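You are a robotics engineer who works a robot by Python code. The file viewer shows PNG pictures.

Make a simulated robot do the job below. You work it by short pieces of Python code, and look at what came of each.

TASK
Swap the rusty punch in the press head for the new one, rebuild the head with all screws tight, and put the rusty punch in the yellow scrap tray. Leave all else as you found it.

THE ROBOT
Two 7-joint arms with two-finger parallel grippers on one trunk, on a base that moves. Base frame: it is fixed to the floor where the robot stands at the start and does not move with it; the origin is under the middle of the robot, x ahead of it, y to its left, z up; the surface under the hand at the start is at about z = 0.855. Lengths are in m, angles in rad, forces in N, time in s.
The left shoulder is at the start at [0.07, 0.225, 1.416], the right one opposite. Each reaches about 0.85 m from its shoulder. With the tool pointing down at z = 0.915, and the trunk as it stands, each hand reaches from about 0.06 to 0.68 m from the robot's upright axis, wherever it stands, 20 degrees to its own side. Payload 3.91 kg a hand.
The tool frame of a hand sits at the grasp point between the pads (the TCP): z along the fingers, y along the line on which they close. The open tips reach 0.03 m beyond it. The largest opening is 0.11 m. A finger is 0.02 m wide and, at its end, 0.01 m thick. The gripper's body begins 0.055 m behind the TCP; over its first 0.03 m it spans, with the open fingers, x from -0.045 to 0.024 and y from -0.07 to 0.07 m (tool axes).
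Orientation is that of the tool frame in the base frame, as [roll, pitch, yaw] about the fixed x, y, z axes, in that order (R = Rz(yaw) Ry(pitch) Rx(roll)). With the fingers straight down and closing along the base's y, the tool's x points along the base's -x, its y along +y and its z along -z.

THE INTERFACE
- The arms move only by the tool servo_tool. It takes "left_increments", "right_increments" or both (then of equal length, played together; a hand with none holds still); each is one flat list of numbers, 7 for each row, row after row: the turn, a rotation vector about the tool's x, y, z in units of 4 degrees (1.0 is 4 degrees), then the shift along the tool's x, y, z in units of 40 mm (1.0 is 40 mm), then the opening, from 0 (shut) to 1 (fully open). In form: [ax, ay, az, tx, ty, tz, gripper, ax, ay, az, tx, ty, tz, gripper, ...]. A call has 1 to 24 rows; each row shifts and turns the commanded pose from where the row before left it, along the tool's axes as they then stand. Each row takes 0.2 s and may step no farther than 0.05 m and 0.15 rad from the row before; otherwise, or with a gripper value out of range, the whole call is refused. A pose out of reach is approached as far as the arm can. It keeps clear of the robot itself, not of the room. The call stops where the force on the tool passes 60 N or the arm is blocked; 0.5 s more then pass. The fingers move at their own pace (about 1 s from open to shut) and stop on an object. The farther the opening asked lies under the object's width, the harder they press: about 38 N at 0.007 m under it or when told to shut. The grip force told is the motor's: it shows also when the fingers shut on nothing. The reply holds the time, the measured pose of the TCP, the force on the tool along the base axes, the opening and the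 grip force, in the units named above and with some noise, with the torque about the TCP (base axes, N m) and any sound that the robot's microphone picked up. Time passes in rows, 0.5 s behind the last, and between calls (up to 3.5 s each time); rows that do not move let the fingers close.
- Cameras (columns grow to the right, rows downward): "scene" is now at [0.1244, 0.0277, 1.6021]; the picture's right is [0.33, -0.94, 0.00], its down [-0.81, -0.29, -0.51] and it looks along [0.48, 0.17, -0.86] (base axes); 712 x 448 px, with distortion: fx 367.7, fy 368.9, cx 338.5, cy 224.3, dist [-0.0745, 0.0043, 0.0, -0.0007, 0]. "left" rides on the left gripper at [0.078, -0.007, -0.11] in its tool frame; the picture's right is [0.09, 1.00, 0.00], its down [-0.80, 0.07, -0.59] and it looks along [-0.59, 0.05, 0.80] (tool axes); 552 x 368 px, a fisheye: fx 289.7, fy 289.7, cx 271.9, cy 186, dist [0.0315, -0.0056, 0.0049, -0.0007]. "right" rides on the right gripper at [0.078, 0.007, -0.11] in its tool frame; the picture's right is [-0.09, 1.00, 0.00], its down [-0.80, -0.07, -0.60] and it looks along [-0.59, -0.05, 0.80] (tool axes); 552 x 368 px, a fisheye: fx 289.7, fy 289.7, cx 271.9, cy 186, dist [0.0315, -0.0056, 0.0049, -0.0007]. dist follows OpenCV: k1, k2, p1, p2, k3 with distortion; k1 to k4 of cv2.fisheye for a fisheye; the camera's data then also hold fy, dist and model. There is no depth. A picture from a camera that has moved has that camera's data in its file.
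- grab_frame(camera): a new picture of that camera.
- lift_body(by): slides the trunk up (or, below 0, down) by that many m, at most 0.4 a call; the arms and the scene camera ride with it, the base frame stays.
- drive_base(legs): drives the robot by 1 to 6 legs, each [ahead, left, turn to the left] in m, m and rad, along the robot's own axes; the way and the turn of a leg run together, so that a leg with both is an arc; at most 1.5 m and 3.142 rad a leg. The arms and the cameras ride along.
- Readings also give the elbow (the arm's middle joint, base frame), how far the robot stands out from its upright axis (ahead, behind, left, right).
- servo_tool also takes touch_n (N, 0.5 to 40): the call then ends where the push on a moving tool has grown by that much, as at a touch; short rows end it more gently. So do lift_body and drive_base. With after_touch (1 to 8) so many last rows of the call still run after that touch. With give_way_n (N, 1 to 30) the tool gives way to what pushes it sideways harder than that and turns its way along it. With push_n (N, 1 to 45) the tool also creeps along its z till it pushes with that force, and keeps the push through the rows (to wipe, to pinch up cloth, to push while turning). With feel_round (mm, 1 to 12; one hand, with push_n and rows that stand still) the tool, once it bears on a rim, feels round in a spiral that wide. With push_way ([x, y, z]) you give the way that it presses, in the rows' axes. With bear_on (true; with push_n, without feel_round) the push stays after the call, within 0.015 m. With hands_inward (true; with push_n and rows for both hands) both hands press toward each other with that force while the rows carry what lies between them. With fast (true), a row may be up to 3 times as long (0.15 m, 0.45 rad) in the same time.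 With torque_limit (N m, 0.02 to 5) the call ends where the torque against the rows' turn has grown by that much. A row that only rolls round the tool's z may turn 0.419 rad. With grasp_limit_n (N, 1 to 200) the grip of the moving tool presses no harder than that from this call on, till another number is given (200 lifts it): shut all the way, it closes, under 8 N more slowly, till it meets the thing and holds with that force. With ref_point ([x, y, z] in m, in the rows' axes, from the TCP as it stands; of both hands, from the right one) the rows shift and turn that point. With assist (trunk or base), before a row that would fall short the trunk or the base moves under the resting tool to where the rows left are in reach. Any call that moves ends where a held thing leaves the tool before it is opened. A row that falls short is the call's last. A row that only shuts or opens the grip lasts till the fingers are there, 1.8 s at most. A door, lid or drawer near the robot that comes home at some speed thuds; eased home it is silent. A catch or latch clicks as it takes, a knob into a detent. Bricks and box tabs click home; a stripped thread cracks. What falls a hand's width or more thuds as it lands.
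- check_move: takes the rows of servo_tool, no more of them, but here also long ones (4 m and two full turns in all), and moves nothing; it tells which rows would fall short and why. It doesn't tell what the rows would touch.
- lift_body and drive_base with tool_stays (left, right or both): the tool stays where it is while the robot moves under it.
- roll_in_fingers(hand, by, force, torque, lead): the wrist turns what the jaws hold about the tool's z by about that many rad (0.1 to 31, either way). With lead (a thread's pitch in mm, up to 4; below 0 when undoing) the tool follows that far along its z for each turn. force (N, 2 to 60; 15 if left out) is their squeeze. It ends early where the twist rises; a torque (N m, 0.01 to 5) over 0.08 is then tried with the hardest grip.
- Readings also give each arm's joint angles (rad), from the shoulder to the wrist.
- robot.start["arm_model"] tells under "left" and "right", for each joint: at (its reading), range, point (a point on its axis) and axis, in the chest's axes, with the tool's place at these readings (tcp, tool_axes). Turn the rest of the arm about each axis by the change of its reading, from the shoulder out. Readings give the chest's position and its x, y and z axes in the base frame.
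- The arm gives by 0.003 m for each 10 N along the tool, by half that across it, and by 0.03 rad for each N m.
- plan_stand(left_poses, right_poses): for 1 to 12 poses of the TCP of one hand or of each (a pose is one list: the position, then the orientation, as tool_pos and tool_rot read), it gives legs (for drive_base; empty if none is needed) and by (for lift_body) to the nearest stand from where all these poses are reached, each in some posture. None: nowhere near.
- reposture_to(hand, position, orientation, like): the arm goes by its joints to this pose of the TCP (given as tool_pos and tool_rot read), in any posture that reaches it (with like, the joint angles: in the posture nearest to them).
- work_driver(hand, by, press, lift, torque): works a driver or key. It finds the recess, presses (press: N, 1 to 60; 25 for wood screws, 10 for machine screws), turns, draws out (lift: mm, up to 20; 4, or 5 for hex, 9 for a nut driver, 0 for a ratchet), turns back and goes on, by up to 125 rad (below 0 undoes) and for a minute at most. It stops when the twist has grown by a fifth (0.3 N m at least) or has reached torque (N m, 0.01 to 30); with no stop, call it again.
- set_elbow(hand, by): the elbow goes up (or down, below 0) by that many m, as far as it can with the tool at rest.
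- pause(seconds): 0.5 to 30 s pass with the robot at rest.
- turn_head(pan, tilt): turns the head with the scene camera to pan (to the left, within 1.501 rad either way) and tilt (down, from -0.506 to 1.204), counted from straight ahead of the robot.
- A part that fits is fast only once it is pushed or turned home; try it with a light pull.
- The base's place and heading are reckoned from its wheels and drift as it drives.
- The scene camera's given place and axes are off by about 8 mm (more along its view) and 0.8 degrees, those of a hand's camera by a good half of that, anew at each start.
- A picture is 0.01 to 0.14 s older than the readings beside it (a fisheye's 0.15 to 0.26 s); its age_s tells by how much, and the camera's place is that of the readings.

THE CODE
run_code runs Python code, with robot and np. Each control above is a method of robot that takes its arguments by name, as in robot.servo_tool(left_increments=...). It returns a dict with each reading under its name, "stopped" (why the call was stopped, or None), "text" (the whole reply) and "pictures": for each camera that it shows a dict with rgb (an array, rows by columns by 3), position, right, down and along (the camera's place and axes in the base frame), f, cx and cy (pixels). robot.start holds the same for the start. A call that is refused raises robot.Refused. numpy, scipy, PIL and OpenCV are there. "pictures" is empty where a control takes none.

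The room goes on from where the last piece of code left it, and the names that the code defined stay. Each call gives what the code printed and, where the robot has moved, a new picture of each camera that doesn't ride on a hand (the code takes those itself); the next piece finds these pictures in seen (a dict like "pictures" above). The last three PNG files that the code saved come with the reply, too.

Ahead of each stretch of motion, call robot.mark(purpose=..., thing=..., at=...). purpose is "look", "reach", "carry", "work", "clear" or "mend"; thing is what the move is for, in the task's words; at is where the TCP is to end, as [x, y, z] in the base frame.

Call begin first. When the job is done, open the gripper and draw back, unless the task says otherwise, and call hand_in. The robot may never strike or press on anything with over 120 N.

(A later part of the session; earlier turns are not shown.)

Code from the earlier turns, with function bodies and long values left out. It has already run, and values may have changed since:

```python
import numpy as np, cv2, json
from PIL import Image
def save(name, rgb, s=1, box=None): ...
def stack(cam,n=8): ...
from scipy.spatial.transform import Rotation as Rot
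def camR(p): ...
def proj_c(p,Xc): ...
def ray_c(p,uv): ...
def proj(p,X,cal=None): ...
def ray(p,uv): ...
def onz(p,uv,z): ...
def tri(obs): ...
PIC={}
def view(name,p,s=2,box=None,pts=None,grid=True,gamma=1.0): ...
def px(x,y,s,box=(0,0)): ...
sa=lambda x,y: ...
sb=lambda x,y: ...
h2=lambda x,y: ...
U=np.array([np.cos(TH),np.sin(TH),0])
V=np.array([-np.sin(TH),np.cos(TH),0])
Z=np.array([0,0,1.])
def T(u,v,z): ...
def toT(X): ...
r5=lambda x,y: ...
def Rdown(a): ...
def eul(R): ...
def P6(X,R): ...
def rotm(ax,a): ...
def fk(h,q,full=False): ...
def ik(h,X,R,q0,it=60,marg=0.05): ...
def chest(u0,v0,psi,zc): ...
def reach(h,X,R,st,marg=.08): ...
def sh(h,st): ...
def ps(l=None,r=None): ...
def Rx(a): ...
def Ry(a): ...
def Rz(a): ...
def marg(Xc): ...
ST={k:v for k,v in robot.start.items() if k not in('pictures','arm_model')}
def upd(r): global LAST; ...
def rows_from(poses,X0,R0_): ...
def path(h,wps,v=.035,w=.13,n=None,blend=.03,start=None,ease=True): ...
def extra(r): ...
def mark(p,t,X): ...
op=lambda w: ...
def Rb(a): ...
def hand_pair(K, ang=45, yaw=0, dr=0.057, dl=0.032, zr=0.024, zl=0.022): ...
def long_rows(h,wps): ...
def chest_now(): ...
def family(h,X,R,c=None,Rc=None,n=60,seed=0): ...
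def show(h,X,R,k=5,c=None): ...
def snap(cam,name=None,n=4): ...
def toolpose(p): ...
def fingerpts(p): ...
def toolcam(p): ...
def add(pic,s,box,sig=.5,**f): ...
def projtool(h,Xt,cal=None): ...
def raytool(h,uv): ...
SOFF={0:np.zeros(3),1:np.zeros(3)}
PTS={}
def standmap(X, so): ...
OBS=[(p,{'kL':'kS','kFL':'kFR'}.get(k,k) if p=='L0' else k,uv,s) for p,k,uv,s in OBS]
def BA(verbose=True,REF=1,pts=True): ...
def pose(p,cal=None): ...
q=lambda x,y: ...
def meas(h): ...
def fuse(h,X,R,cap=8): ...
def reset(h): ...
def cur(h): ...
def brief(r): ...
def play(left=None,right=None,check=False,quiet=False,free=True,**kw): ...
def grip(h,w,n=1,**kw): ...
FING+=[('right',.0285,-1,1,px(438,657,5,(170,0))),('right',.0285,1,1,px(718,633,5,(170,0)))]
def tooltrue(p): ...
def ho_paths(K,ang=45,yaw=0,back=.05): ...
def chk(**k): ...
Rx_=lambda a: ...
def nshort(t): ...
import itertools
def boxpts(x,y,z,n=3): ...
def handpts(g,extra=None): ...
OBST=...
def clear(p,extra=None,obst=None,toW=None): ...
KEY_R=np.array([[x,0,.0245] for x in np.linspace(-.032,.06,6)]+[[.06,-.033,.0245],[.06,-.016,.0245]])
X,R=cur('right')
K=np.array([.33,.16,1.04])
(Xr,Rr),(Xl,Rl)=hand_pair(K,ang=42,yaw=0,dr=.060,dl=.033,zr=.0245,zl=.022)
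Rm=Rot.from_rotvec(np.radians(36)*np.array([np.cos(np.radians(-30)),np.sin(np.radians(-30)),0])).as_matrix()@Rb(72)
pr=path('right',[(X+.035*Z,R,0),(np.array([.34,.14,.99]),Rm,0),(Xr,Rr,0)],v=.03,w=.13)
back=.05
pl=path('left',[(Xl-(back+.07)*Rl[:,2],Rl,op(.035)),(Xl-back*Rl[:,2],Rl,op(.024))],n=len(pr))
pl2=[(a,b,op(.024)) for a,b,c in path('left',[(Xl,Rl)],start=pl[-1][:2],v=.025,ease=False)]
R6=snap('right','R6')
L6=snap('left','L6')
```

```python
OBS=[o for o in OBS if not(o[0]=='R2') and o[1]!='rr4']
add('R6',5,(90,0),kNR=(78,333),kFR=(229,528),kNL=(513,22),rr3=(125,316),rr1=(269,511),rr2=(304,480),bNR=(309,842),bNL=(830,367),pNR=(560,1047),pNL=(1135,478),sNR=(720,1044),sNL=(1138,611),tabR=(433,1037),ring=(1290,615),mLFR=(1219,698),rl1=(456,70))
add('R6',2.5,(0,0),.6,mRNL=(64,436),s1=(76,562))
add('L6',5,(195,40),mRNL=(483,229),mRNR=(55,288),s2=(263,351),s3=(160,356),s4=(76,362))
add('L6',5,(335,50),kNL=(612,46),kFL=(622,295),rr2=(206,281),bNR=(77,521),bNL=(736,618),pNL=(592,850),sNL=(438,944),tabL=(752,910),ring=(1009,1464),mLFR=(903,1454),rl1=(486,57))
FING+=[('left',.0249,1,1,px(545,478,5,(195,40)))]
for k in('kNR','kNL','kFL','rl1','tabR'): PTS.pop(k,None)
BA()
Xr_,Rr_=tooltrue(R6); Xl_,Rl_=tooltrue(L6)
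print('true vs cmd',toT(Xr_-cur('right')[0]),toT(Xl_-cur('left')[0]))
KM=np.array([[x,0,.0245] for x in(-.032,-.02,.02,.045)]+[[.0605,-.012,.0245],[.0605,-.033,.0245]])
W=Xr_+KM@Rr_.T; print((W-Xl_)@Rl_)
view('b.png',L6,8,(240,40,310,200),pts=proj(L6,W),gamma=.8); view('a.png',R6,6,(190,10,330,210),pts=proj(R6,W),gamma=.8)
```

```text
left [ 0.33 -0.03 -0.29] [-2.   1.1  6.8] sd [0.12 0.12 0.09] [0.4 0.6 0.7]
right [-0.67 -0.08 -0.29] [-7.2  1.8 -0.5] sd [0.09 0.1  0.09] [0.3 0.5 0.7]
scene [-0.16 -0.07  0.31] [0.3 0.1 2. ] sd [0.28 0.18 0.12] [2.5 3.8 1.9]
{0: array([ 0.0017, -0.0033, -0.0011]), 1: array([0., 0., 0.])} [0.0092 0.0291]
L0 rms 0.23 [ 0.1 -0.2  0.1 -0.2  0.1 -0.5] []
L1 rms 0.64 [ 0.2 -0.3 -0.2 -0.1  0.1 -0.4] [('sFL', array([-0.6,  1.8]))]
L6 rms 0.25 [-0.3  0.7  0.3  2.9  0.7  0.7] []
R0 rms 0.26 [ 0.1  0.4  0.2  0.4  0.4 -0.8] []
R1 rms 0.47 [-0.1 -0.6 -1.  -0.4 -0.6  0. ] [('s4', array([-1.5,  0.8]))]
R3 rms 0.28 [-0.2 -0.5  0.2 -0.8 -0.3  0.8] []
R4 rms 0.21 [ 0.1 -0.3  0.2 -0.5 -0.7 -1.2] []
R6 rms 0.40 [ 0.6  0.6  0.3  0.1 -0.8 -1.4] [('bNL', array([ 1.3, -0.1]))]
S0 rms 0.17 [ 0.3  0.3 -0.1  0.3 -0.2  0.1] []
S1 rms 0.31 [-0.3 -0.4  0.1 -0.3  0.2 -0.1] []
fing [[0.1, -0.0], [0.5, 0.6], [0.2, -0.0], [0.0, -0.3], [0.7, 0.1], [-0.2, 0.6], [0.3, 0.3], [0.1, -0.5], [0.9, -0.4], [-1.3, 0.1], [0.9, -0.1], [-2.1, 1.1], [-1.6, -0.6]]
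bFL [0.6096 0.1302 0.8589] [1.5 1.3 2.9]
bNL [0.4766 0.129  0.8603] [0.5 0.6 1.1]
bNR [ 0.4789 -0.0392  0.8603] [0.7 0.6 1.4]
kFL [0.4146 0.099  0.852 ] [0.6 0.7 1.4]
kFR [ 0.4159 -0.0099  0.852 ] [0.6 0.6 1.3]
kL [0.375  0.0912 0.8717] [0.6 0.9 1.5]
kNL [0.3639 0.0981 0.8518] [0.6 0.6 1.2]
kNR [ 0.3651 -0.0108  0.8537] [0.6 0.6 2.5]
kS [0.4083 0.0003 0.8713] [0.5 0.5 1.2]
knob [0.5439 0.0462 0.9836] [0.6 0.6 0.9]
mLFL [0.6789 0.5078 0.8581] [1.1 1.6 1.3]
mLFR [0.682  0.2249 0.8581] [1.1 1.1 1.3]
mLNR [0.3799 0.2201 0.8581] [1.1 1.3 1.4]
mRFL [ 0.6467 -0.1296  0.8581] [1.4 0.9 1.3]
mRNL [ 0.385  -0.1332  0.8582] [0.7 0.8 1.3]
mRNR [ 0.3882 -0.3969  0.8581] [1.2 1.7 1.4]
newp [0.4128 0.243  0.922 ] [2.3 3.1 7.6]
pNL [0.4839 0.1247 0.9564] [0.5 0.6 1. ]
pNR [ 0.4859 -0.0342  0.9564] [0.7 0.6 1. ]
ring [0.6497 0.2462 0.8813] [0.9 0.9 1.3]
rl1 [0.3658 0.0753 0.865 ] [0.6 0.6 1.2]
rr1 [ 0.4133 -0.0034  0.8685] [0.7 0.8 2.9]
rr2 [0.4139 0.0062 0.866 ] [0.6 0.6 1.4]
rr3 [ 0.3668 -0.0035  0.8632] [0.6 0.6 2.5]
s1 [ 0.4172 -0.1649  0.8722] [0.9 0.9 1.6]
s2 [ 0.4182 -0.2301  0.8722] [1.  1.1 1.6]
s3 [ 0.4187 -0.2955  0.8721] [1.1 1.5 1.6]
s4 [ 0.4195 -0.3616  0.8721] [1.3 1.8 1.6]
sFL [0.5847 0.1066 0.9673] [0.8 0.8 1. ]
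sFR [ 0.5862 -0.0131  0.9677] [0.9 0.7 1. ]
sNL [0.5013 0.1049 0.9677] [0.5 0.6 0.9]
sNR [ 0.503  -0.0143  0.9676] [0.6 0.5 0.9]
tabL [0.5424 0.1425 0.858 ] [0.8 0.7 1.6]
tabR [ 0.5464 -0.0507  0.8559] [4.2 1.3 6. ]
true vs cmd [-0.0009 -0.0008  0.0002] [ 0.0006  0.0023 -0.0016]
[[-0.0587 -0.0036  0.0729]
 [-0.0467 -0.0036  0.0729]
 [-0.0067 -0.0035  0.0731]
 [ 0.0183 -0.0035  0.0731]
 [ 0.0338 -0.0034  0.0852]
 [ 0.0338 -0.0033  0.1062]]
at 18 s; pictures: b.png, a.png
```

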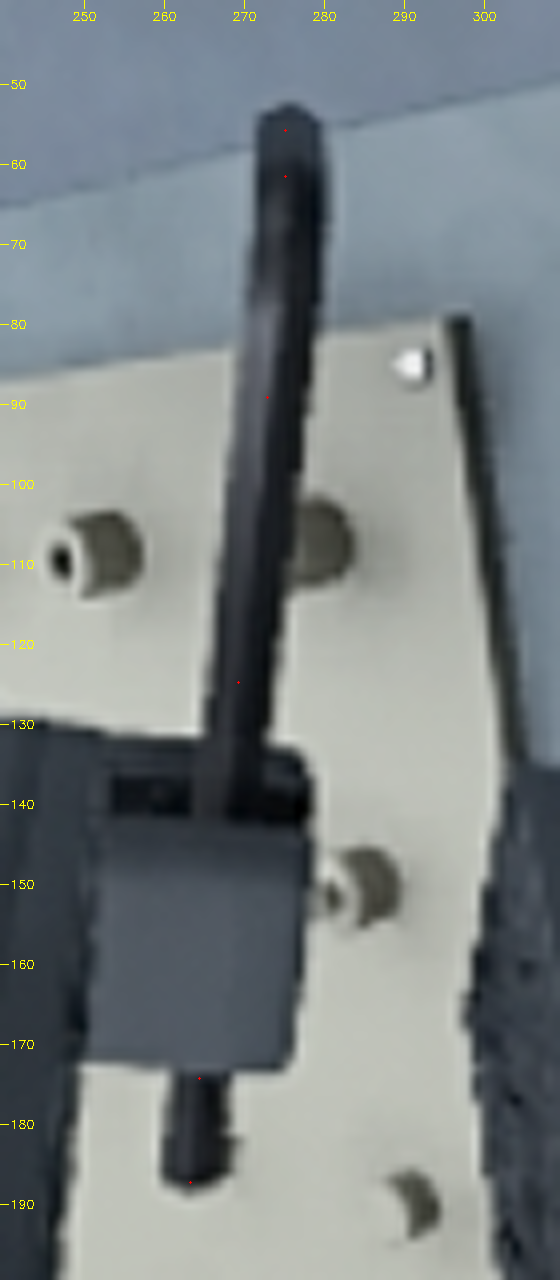

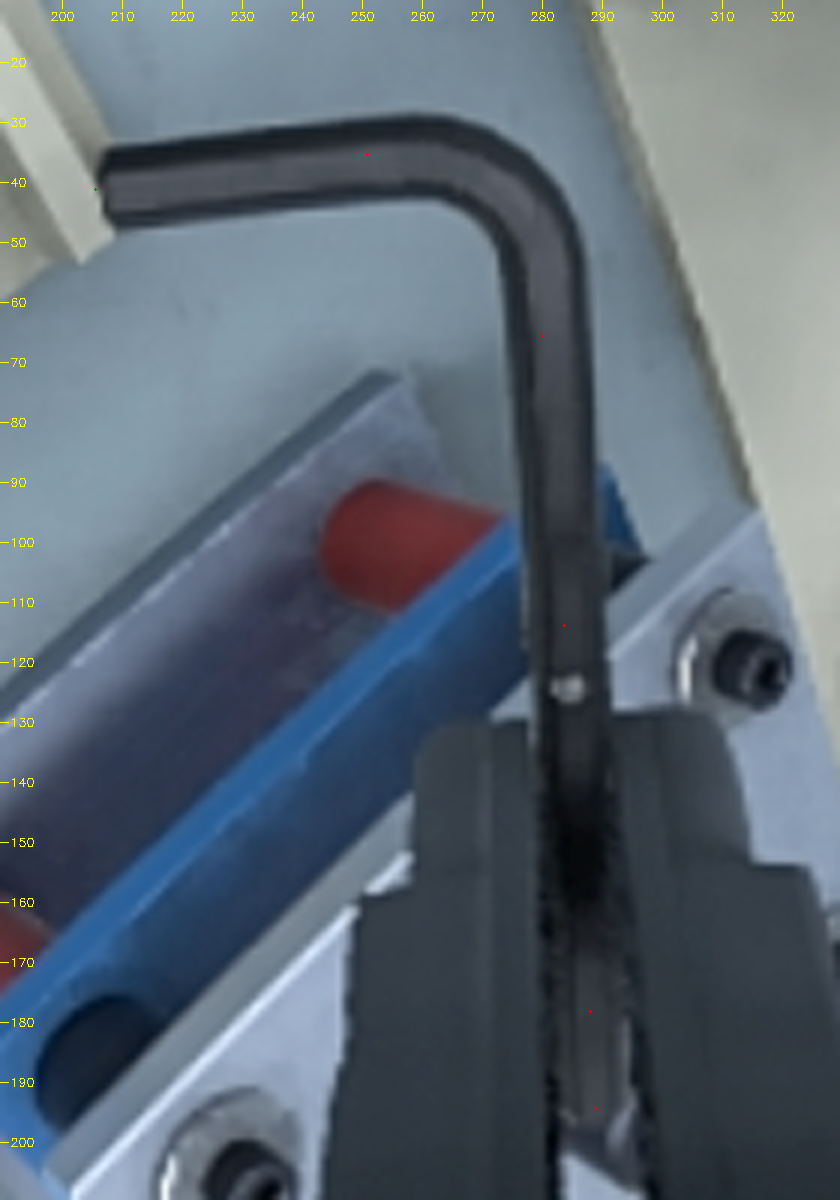

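```python
X,R=cur('left'); Xg=X+R@np.array([0,-.0034,.051])
mark('reach','hex key',Xg)
p=path('left',[(X+R@np.array([0,-.0034,.025]),R,op(.022)),(Xg,R,op(.018))],v=.012)
r=play(left=p,touch_n=10)
R7=snap('right','R7'); L7=snap('left','L7')
view('r.png',R7,4,(170,0,450,240),gamma=.8); view('l.png',L7,4,(100,0,380,260),gamma=.8)
```

```text
t=20.4 stopped=None
 l T[0.401  0.0357 1.0552] err[ 0.7 -2.4 -1.4]/[ 0.1  0.  -0.1] yaw -20.1 z[-0.256 -0.696 -0.671] F[ 0.3 -0.2 -1.1] M[ 0.01 -0.   -0.01] op 0.0187 gf 0
 r T[ 0.4155 -0.0001  1.0583] err[-0.1 -1.4  0.1]/[ 0.2 -0.1  0.2] yaw -19.8 z[ 0.228  0.633 -0.74 ] F[-0.1 -0.2  0.1] M[-0.04 -0.02  0.  ] op 0.0057 gf 39 {"left joints allow a turn about the tool's z of": [5.76, -0.698]}
at 20 s; pictures: scene, r.png, l.png
```

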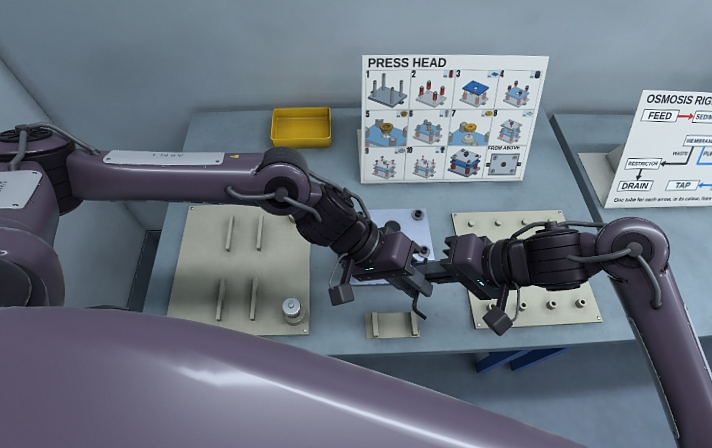

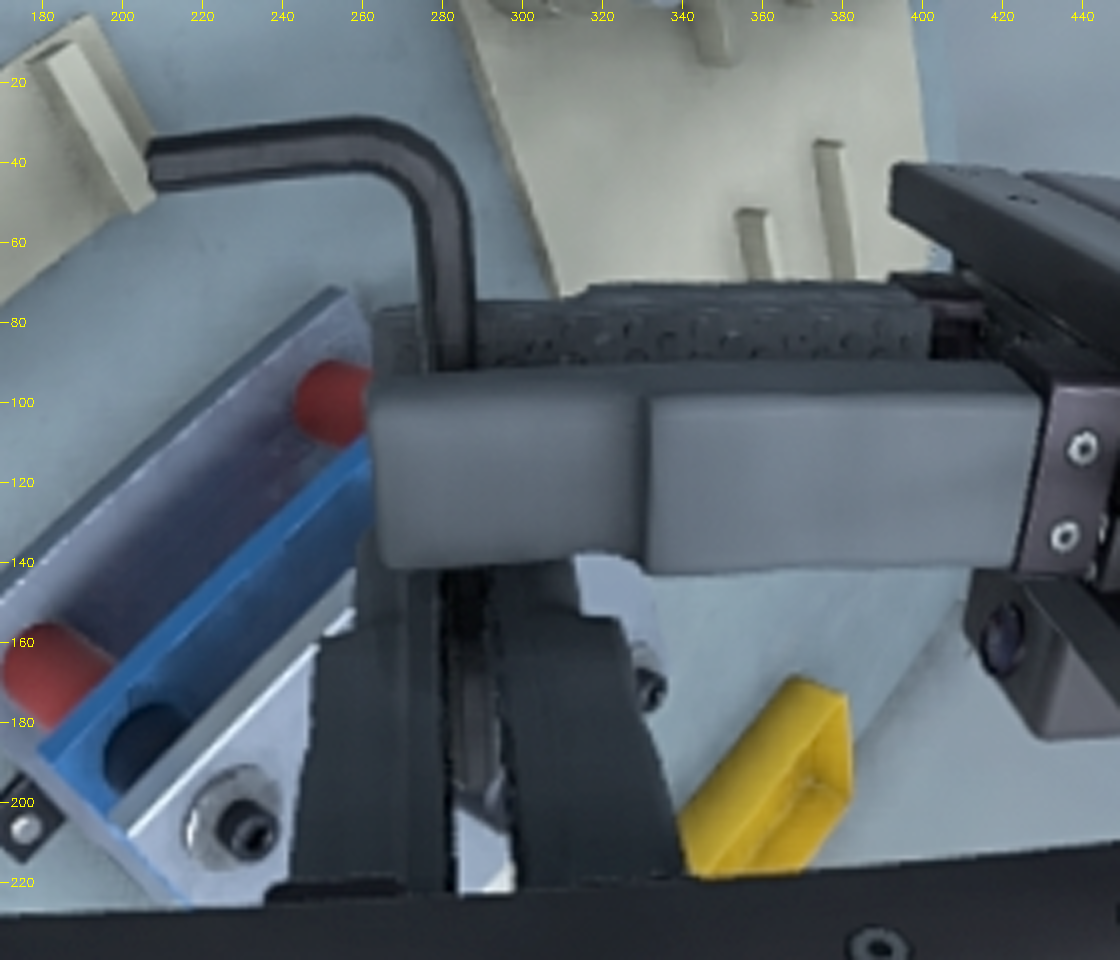

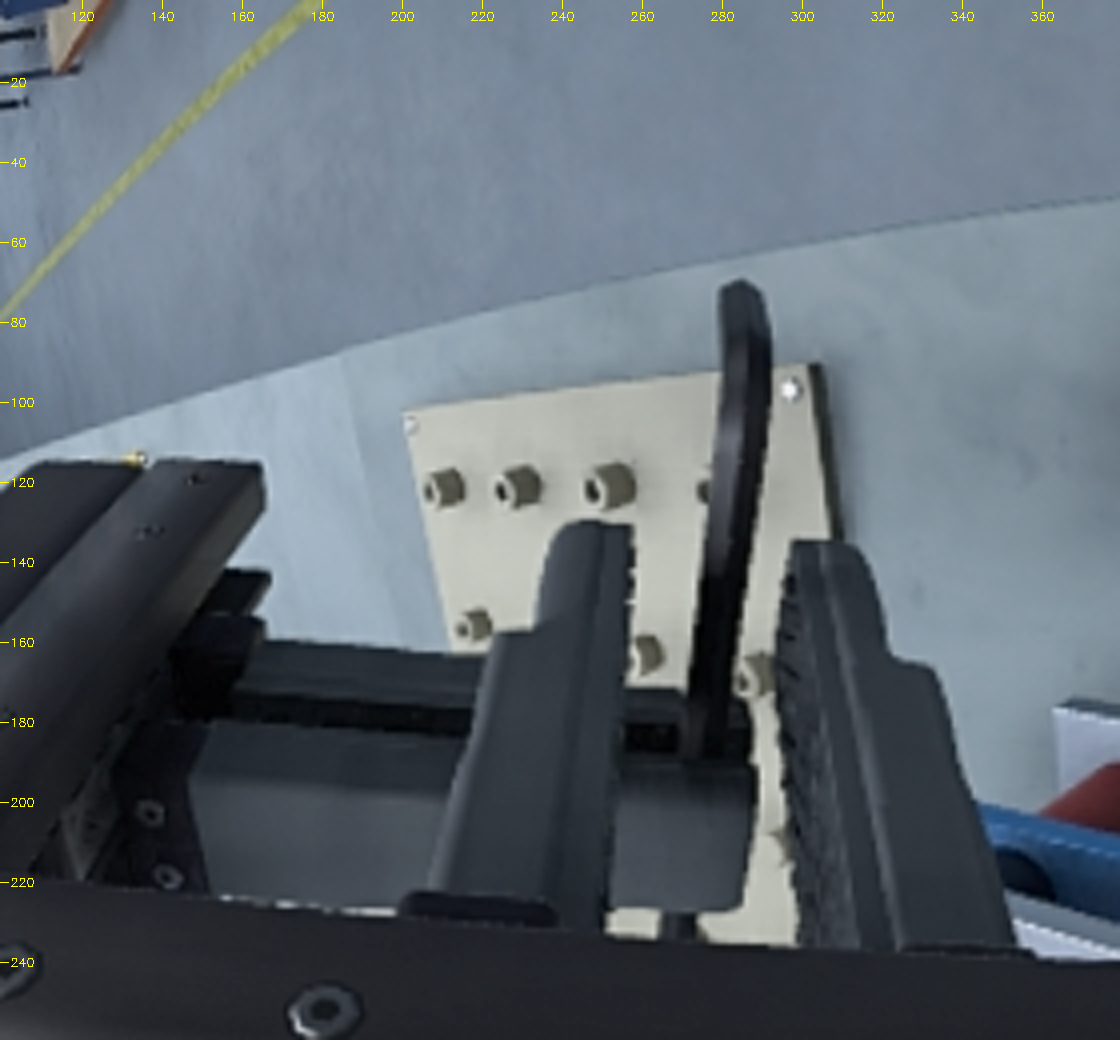

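```python
def ontool(h,uv,z,ax=2):
    o,d=raytool(h,uv); t=(z-o[ax])/d[:,ax]; return (o+d*t[:,None]).squeeze()
a=ontool('left',[px(728,550,4,(100,0)),px(712,700,4,(100,0)),px(741,400,4,(100,0))],.0215); print(a)
print(ontool('left',[px(631,527,4,(100,0)),px(792,541,4,(100,0))],.0295))
dy=a[:2,1].mean()
X,R=cur('left'); Xg=X+R@np.array([0,dy,0])
r=play(left=[(Xg,R,op(.010)),(Xg,R,0),(Xg,R,0),(Xg,R,0)],free=False)
HO_ACT=(cur('right'),cur('left'))
R8=snap('right','R8'); L8=snap('left','L8')
view('r.png',R8,4,(170,0,450,240),gamma=.8); view('l.png',L8,4,(100,0,380,260),gamma=.8)
```

```text
[[ 0.0104  0.0016  0.0215]
 [-0.0117  0.0019  0.0215]
 [ 0.0297  0.001   0.0215]]
[[ 0.0086 -0.0105  0.0295]
 [ 0.0086  0.0103  0.0295]]
t=21.5 stopped=None
 l T[0.4    0.0377 1.0552] err[-0.9 -1.   0.2]/[-0.   0.2 -0. ] yaw -20.1 z[-0.257 -0.697 -0.669] F[ 0.6 -0.6 -0.1] M[-0.04 -0.02 -0.01] op 0.0048 gf 38
 r T[ 0.4156 -0.0002  1.0582] err[-0.  -1.4 -0. ]/[ 0.2 -0.   0.2] yaw -19.8 z[ 0.227  0.633 -0.74 ] F[-0.4  0.7  0.5] M[ 0.03 -0.01  0.05] op 0.0057 gf 38 {'left_mean force': [-0.05, 0.06, -0.14], 'right_mean force': [-0.08, -0.15, -0.48], "left joints allow a turn about the tool's z of": [5.76, -0.698]}
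at 22 s; pictures: scene, r.png, l.png
```

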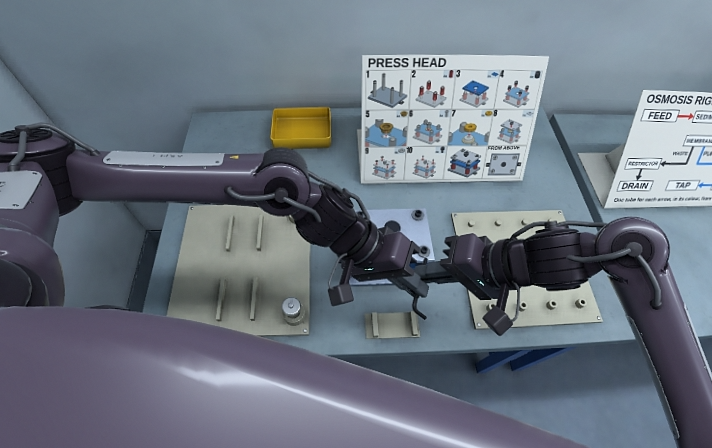

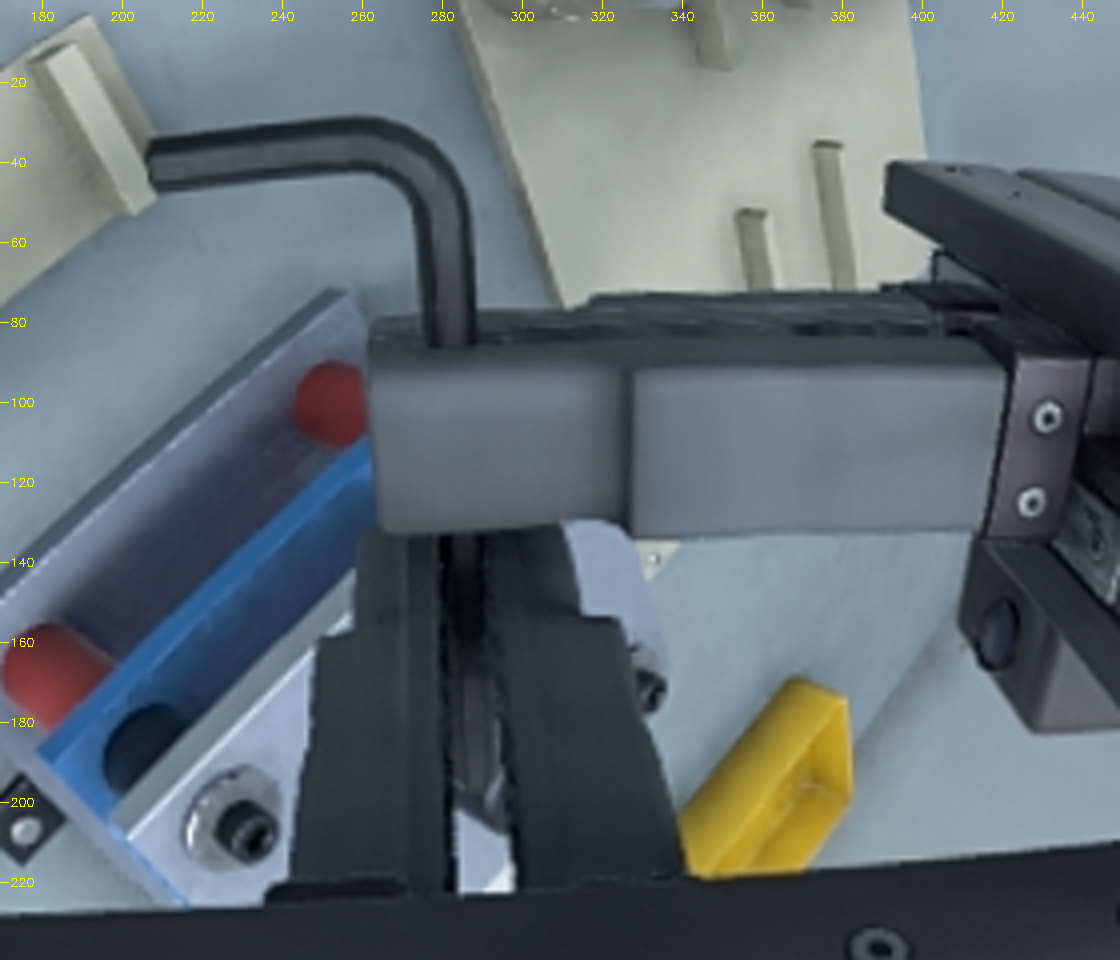

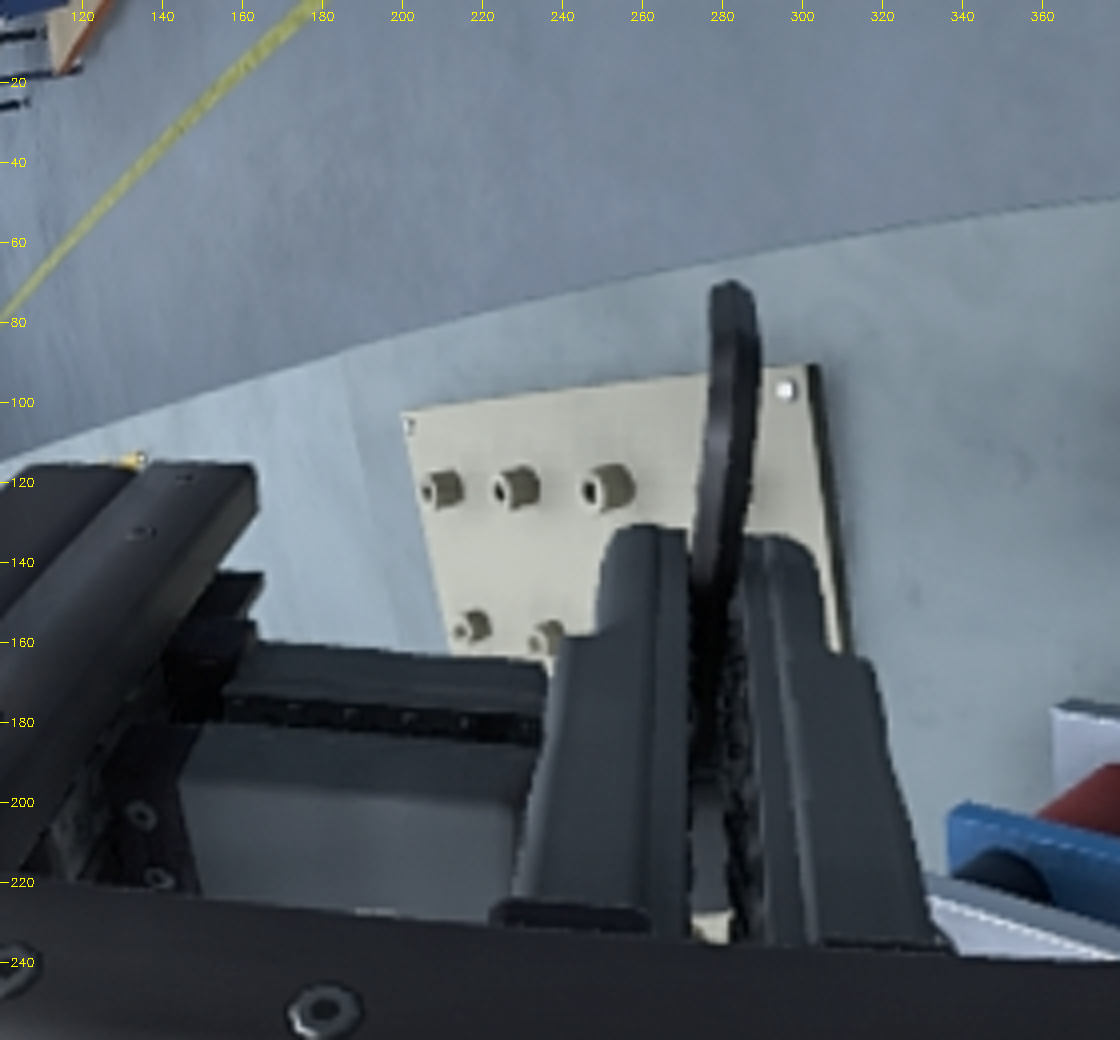

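```python
TIP=np.array([.0338,0,.0540])   # key tip in left tool frame (to refine)
KEY_L=np.array([[x,0,.0215] for x in np.linspace(-.059,.034,6)]+[[.034,0,.04],[.034,0,.054]])
def keypose(S,a,h=0): 
    R=Rdown(a); return S+h*Z-R@TIP,R
SC={k:PTS['s'+k].copy() for k in('NR','NL','FR','FL')}
Xr,Rr=cur('right')
park=(np.array([.42,.0,1.09]),Rx_(45)@Rb(5))
pr=[(Xr,Rr,op(.014)),(Xr,Rr,op(.022))]+path('right',[(Xr-.05*Rr[:,2],Rr,op(.025)),(park[0],park[1],op(.03))],v=.03)
for q_ in pr[2:]: pass
pr=pr[:2]+[(a,b,max(c,op(.022))) for a,b,c in pr[2:]]
Xl,Rl=cur('left')
a0=-90
pl=[(Xl,Rl,0)]*5+path('left',[(*keypose(SC['NR'],a0,.04),0)],v=.03,w=.12)
print(len(pr),len(pl),chk(left=pl,right=pr)); print(clear(pl,KEY_L),clear(pr))
chain=list(pl)
for k in('NR','FL','NL','FR'):
    w=[(*keypose(SC[k],a0,.04),0),(*keypose(SC[k],a0,-.004),0),(*keypose(SC[k],a0+40,-.004),0),(*keypose(SC[k],a0+80,-.004),0),(*keypose(SC[k],a0+80,.04),0)]
    print(k,robot.check_move(left_increments=long_rows('left',[(Xl,Rl,0),pl[10],pl[-1]]+w),right_increments=long_rows('right',[pr[-1]]*8))['text'])
```

```text
10 20 (True, 'check 20 rows: every row is in reach')
{'head': (0.037, 16), 'knob': (0.058, 19)} {}
NR every row is in reach
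FL every row is in reach
NL every row is in reach
FR every row is in reach
at 22 s; pictures: scene
```

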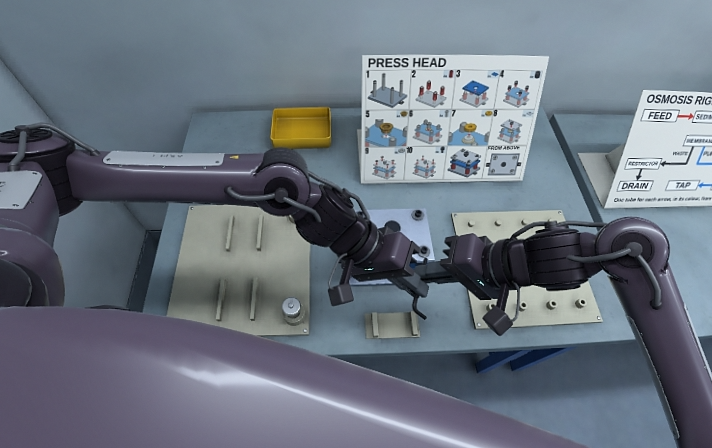

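```python
def ortho(p,C,half=.009,res=.00006,stand=True):
    n=int(2*half/res); g=(np.arange(n)-n/2+.5)*res
    A,B=np.meshgrid(g,g)   # right = -V, down = -U
    W=C+(-A[...,None])*V+(-B[...,None])*U
    W=W.reshape(-1,3)
    if stand: W=standmap(W,SOFF[p['stand']])
    uv=proj(p,W).reshape(n,n,2).astype(np.float32)
    return cv2.remap(p['rgb'],uv[...,0],uv[...,1],cv2.INTER_CUBIC)
def stretch(im,lo=None,hi=None):
    g=im.astype(float); n=im.shape[0]; c=g[n//4:3*n//4,n//4:3*n//4]
    lo=c.min() if lo is None else lo; hi=np.percentile(c,97)*1.25 if hi is None else hi
    return (np.clip((g-lo)/(hi-lo),0,1)*255).astype(np.uint8)
rowsI=[]
for k,ns in(('NR',['R1','R3','R6','R0']),('NL',['R1','L0','R6','R0']),('FR',['R1','L0','S3','S1']),('FL',['R3','R0','L1','S3'])):
    rowsI.append(np.hstack([stretch(ortho(PIC[n],SC[k])) for n in ns]))
Image.fromarray(np.vstack(rowsI)).save('a.png')
```

```text
at 22 s; pictures: a.png
```

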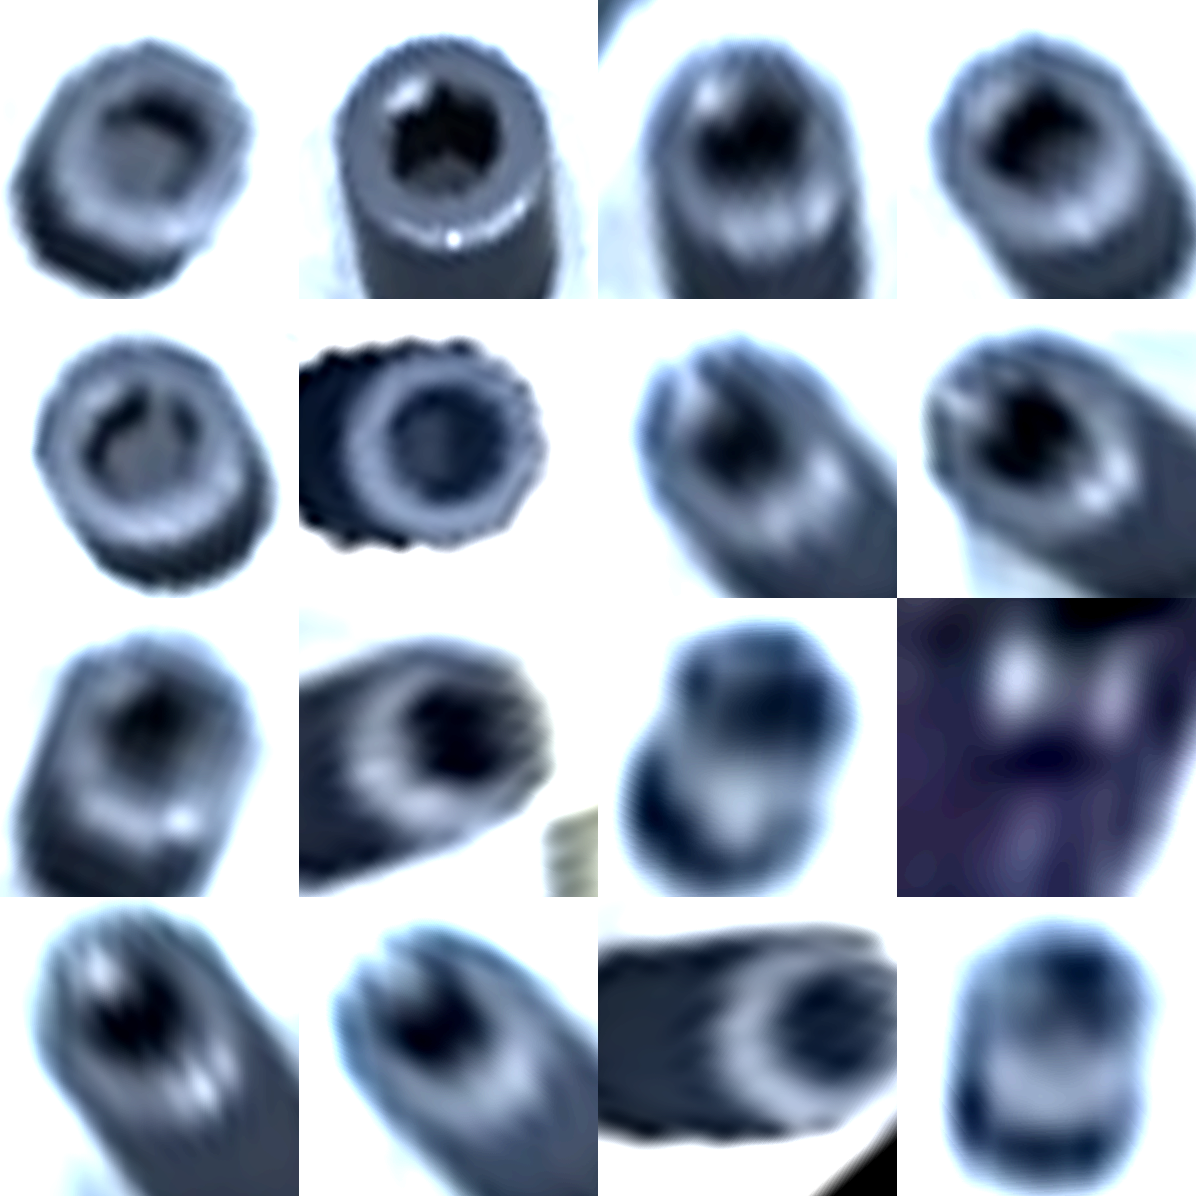

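```python
a0=-118
pl=[(Xl,Rl,0)]*5+path('left',[(*keypose(SC['NR'],a0,.035),0)],v=.03,w=.125)
ok,t=chk(left=pl,right=pr); print(len(pl),t); print(clear(pl,KEY_L))
for k in('NR','FL','NL','FR'):
    w=[(*keypose(SC[k],a0,.04),0),(*keypose(SC[k],a0,-.004),0),(*keypose(SC[k],a0+40,-.004),0),(*keypose(SC[k],a0+90,-.004),0),(*keypose(SC[k],a0+90,.04),0)]
    t=robot.check_move(left_increments=long_rows('left',[(Xl,Rl,0),pl[10],pl[-1]]+w),right_increments=long_rows('right',[pr[-1]]*8))['text']; print(k,t); ok&=t=='every row is in reach'
if ok:
    mark('clear','hex key',park[0])
    r=play(right=pr[:5],free=False,quiet=True)
    mark('carry','hex key',pl[-1][0])
    r=play(left=pl[5:],right=pr[5:]); print(ST['left_joint angles'])
    R9=snap('right','R9'); L9=snap('left','L9',8); S9=snap('scene','S9')
    view('r.png',R9,2.5,gamma=.8); view('l.png',L9,2.5,gamma=.8)
```

```text
22 check 22 rows: every row is in reach
{'head': (0.032, 18), 'knob': (0.056, 20)}
NR every row is in reach
FL every row is in reach
NL every row is in reach
FR every row is in reach
t=28.9 stopped=None
 l T[ 0.4857 -0.0444  1.0568] err[-1.5 -0.3  0.2]/[0.  0.1 0.1] yaw -117.9 z[-0.001  0.001 -1.   ] F[ 0.4 -0.3 -0.9] M[ 0.   -0.02  0.03] op 0.0048 gf 38
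 r T[ 0.3967 -0.1432  1.0913] err[2.1 0.4 1.3]/[-0.   0.1  0.2] yaw -16.2 z[ 0.239  0.665 -0.708] F[-0.6  0.6 -0.4] M[ 0.03 -0.03  0.01] op 0.0295 gf 0 {"left joints allow a turn about the tool's z of": [4.712, -1.92], "right joints allow a turn about the tool's z of": [1.047, -5.061]}
[1.574, -0.021, -1.902, 1.304, -1.25, 0.087, 1.199]
at 29 s; pictures: scene, r.png, l.png
```

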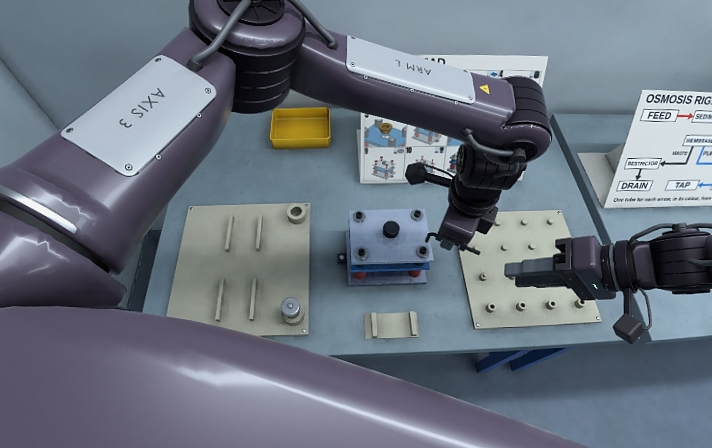

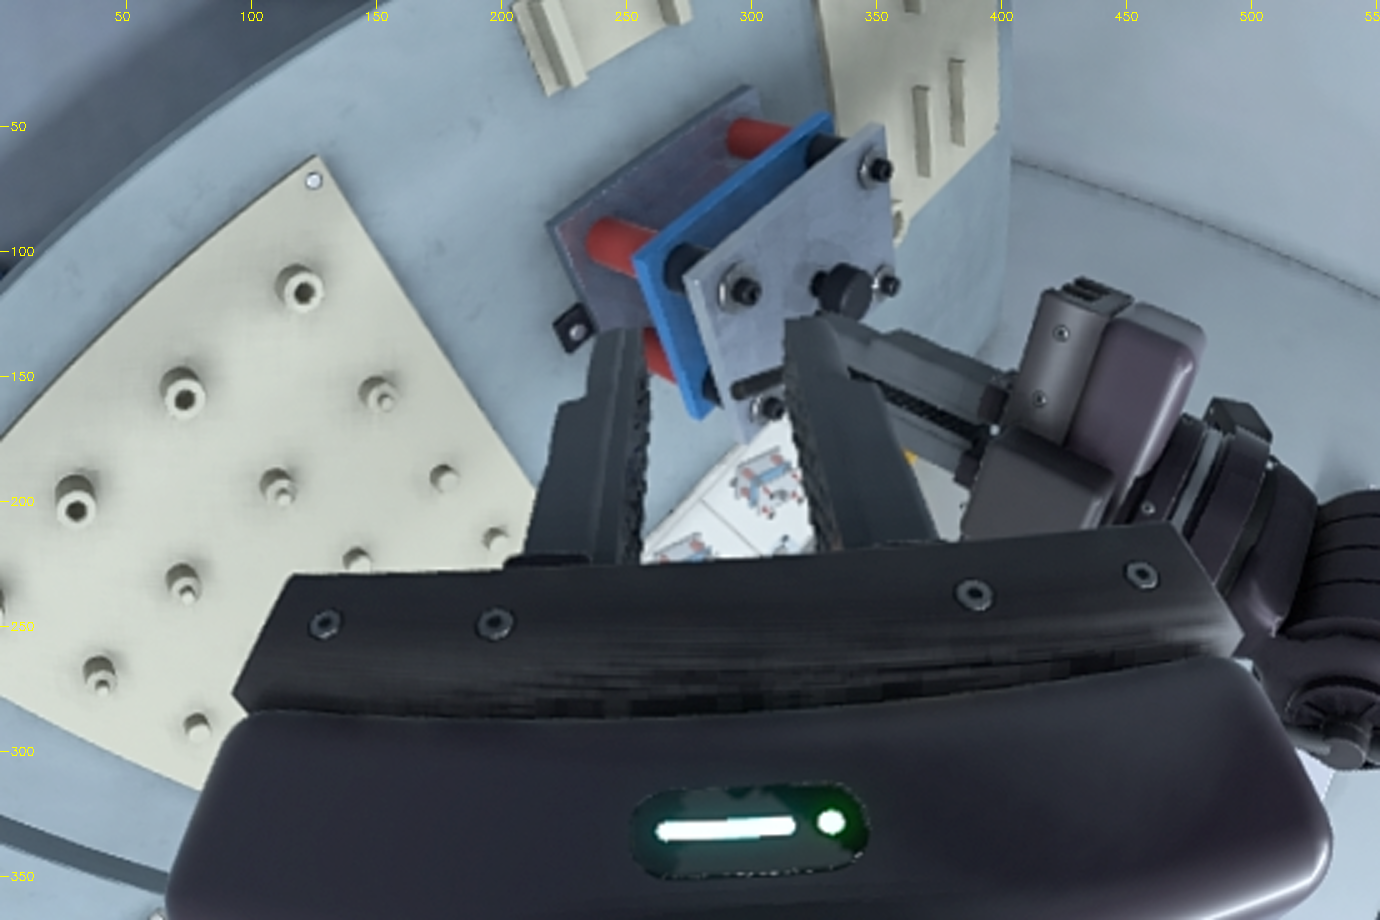

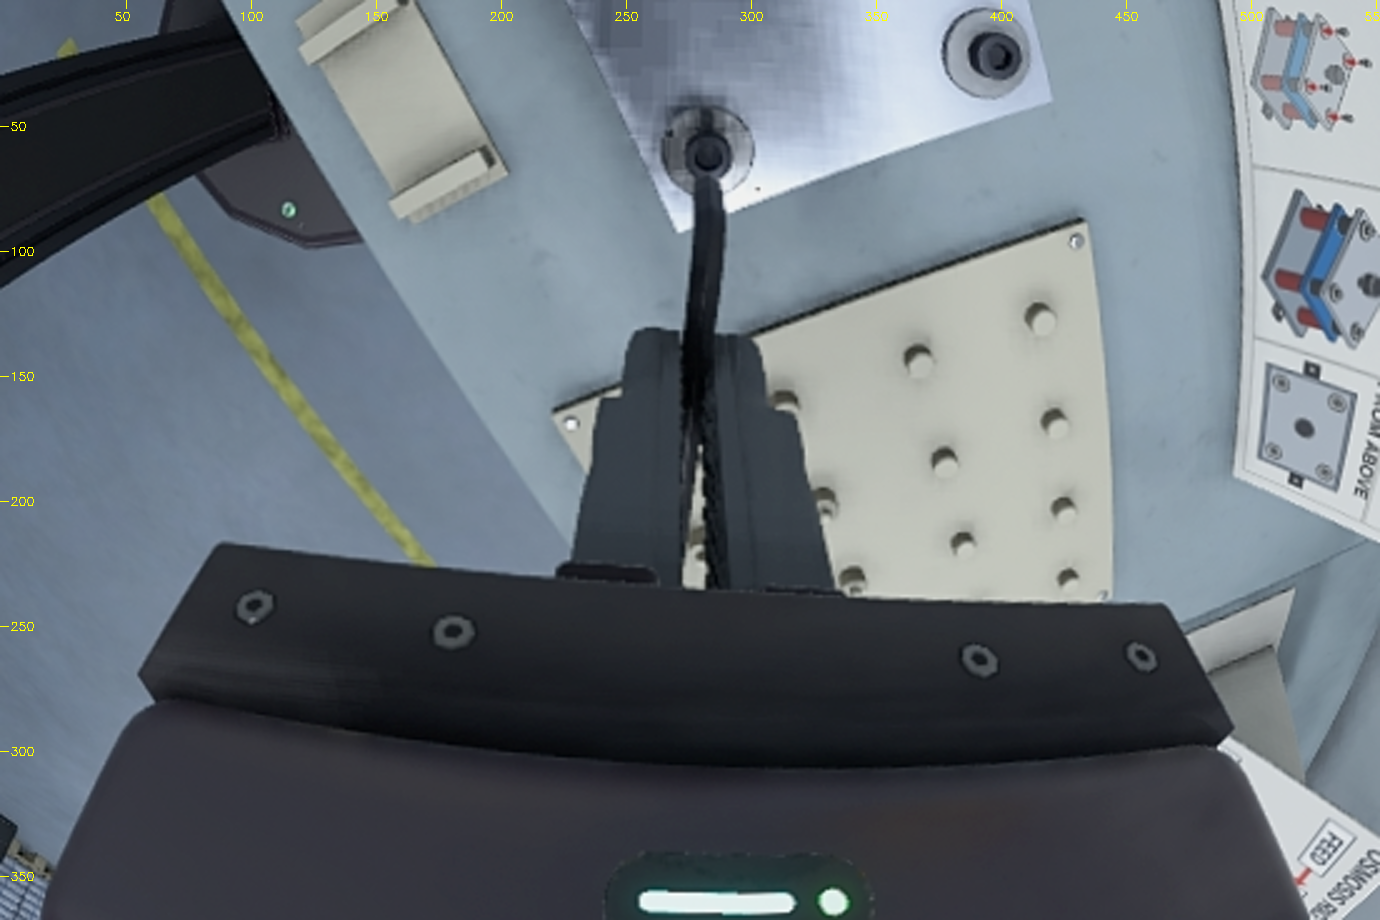

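```python
L9=snap('left','L9',24)
def hexpts(r,ph=0): a=np.radians(ph)+np.arange(6)*np.pi/3; return np.c_[r*np.cos(a),r*np.sin(a),0*a]
im1=view(None,L9,14,(260,38,306,100),gamma=.55,pts=np.vstack([proj(L9,SC['NR']),projtool('left',TIP+hexpts(.0034))]))
im2=view(None,L9,14,(374,0,424,62),gamma=.55,pts=proj(L9,SC['FR']))
Image.fromarray(np.hstack([im1,im2])).save('a.png')
view('b.png',L8,16,(265,60,300,110),gamma=.6,pts=projtool('left',TIP+hexpts(.0034)))
view('c.png',L9,4,(110,0,460,260),gamma=.8)
```

```text
at 29 s; pictures: a.png, b.png, c.png
```

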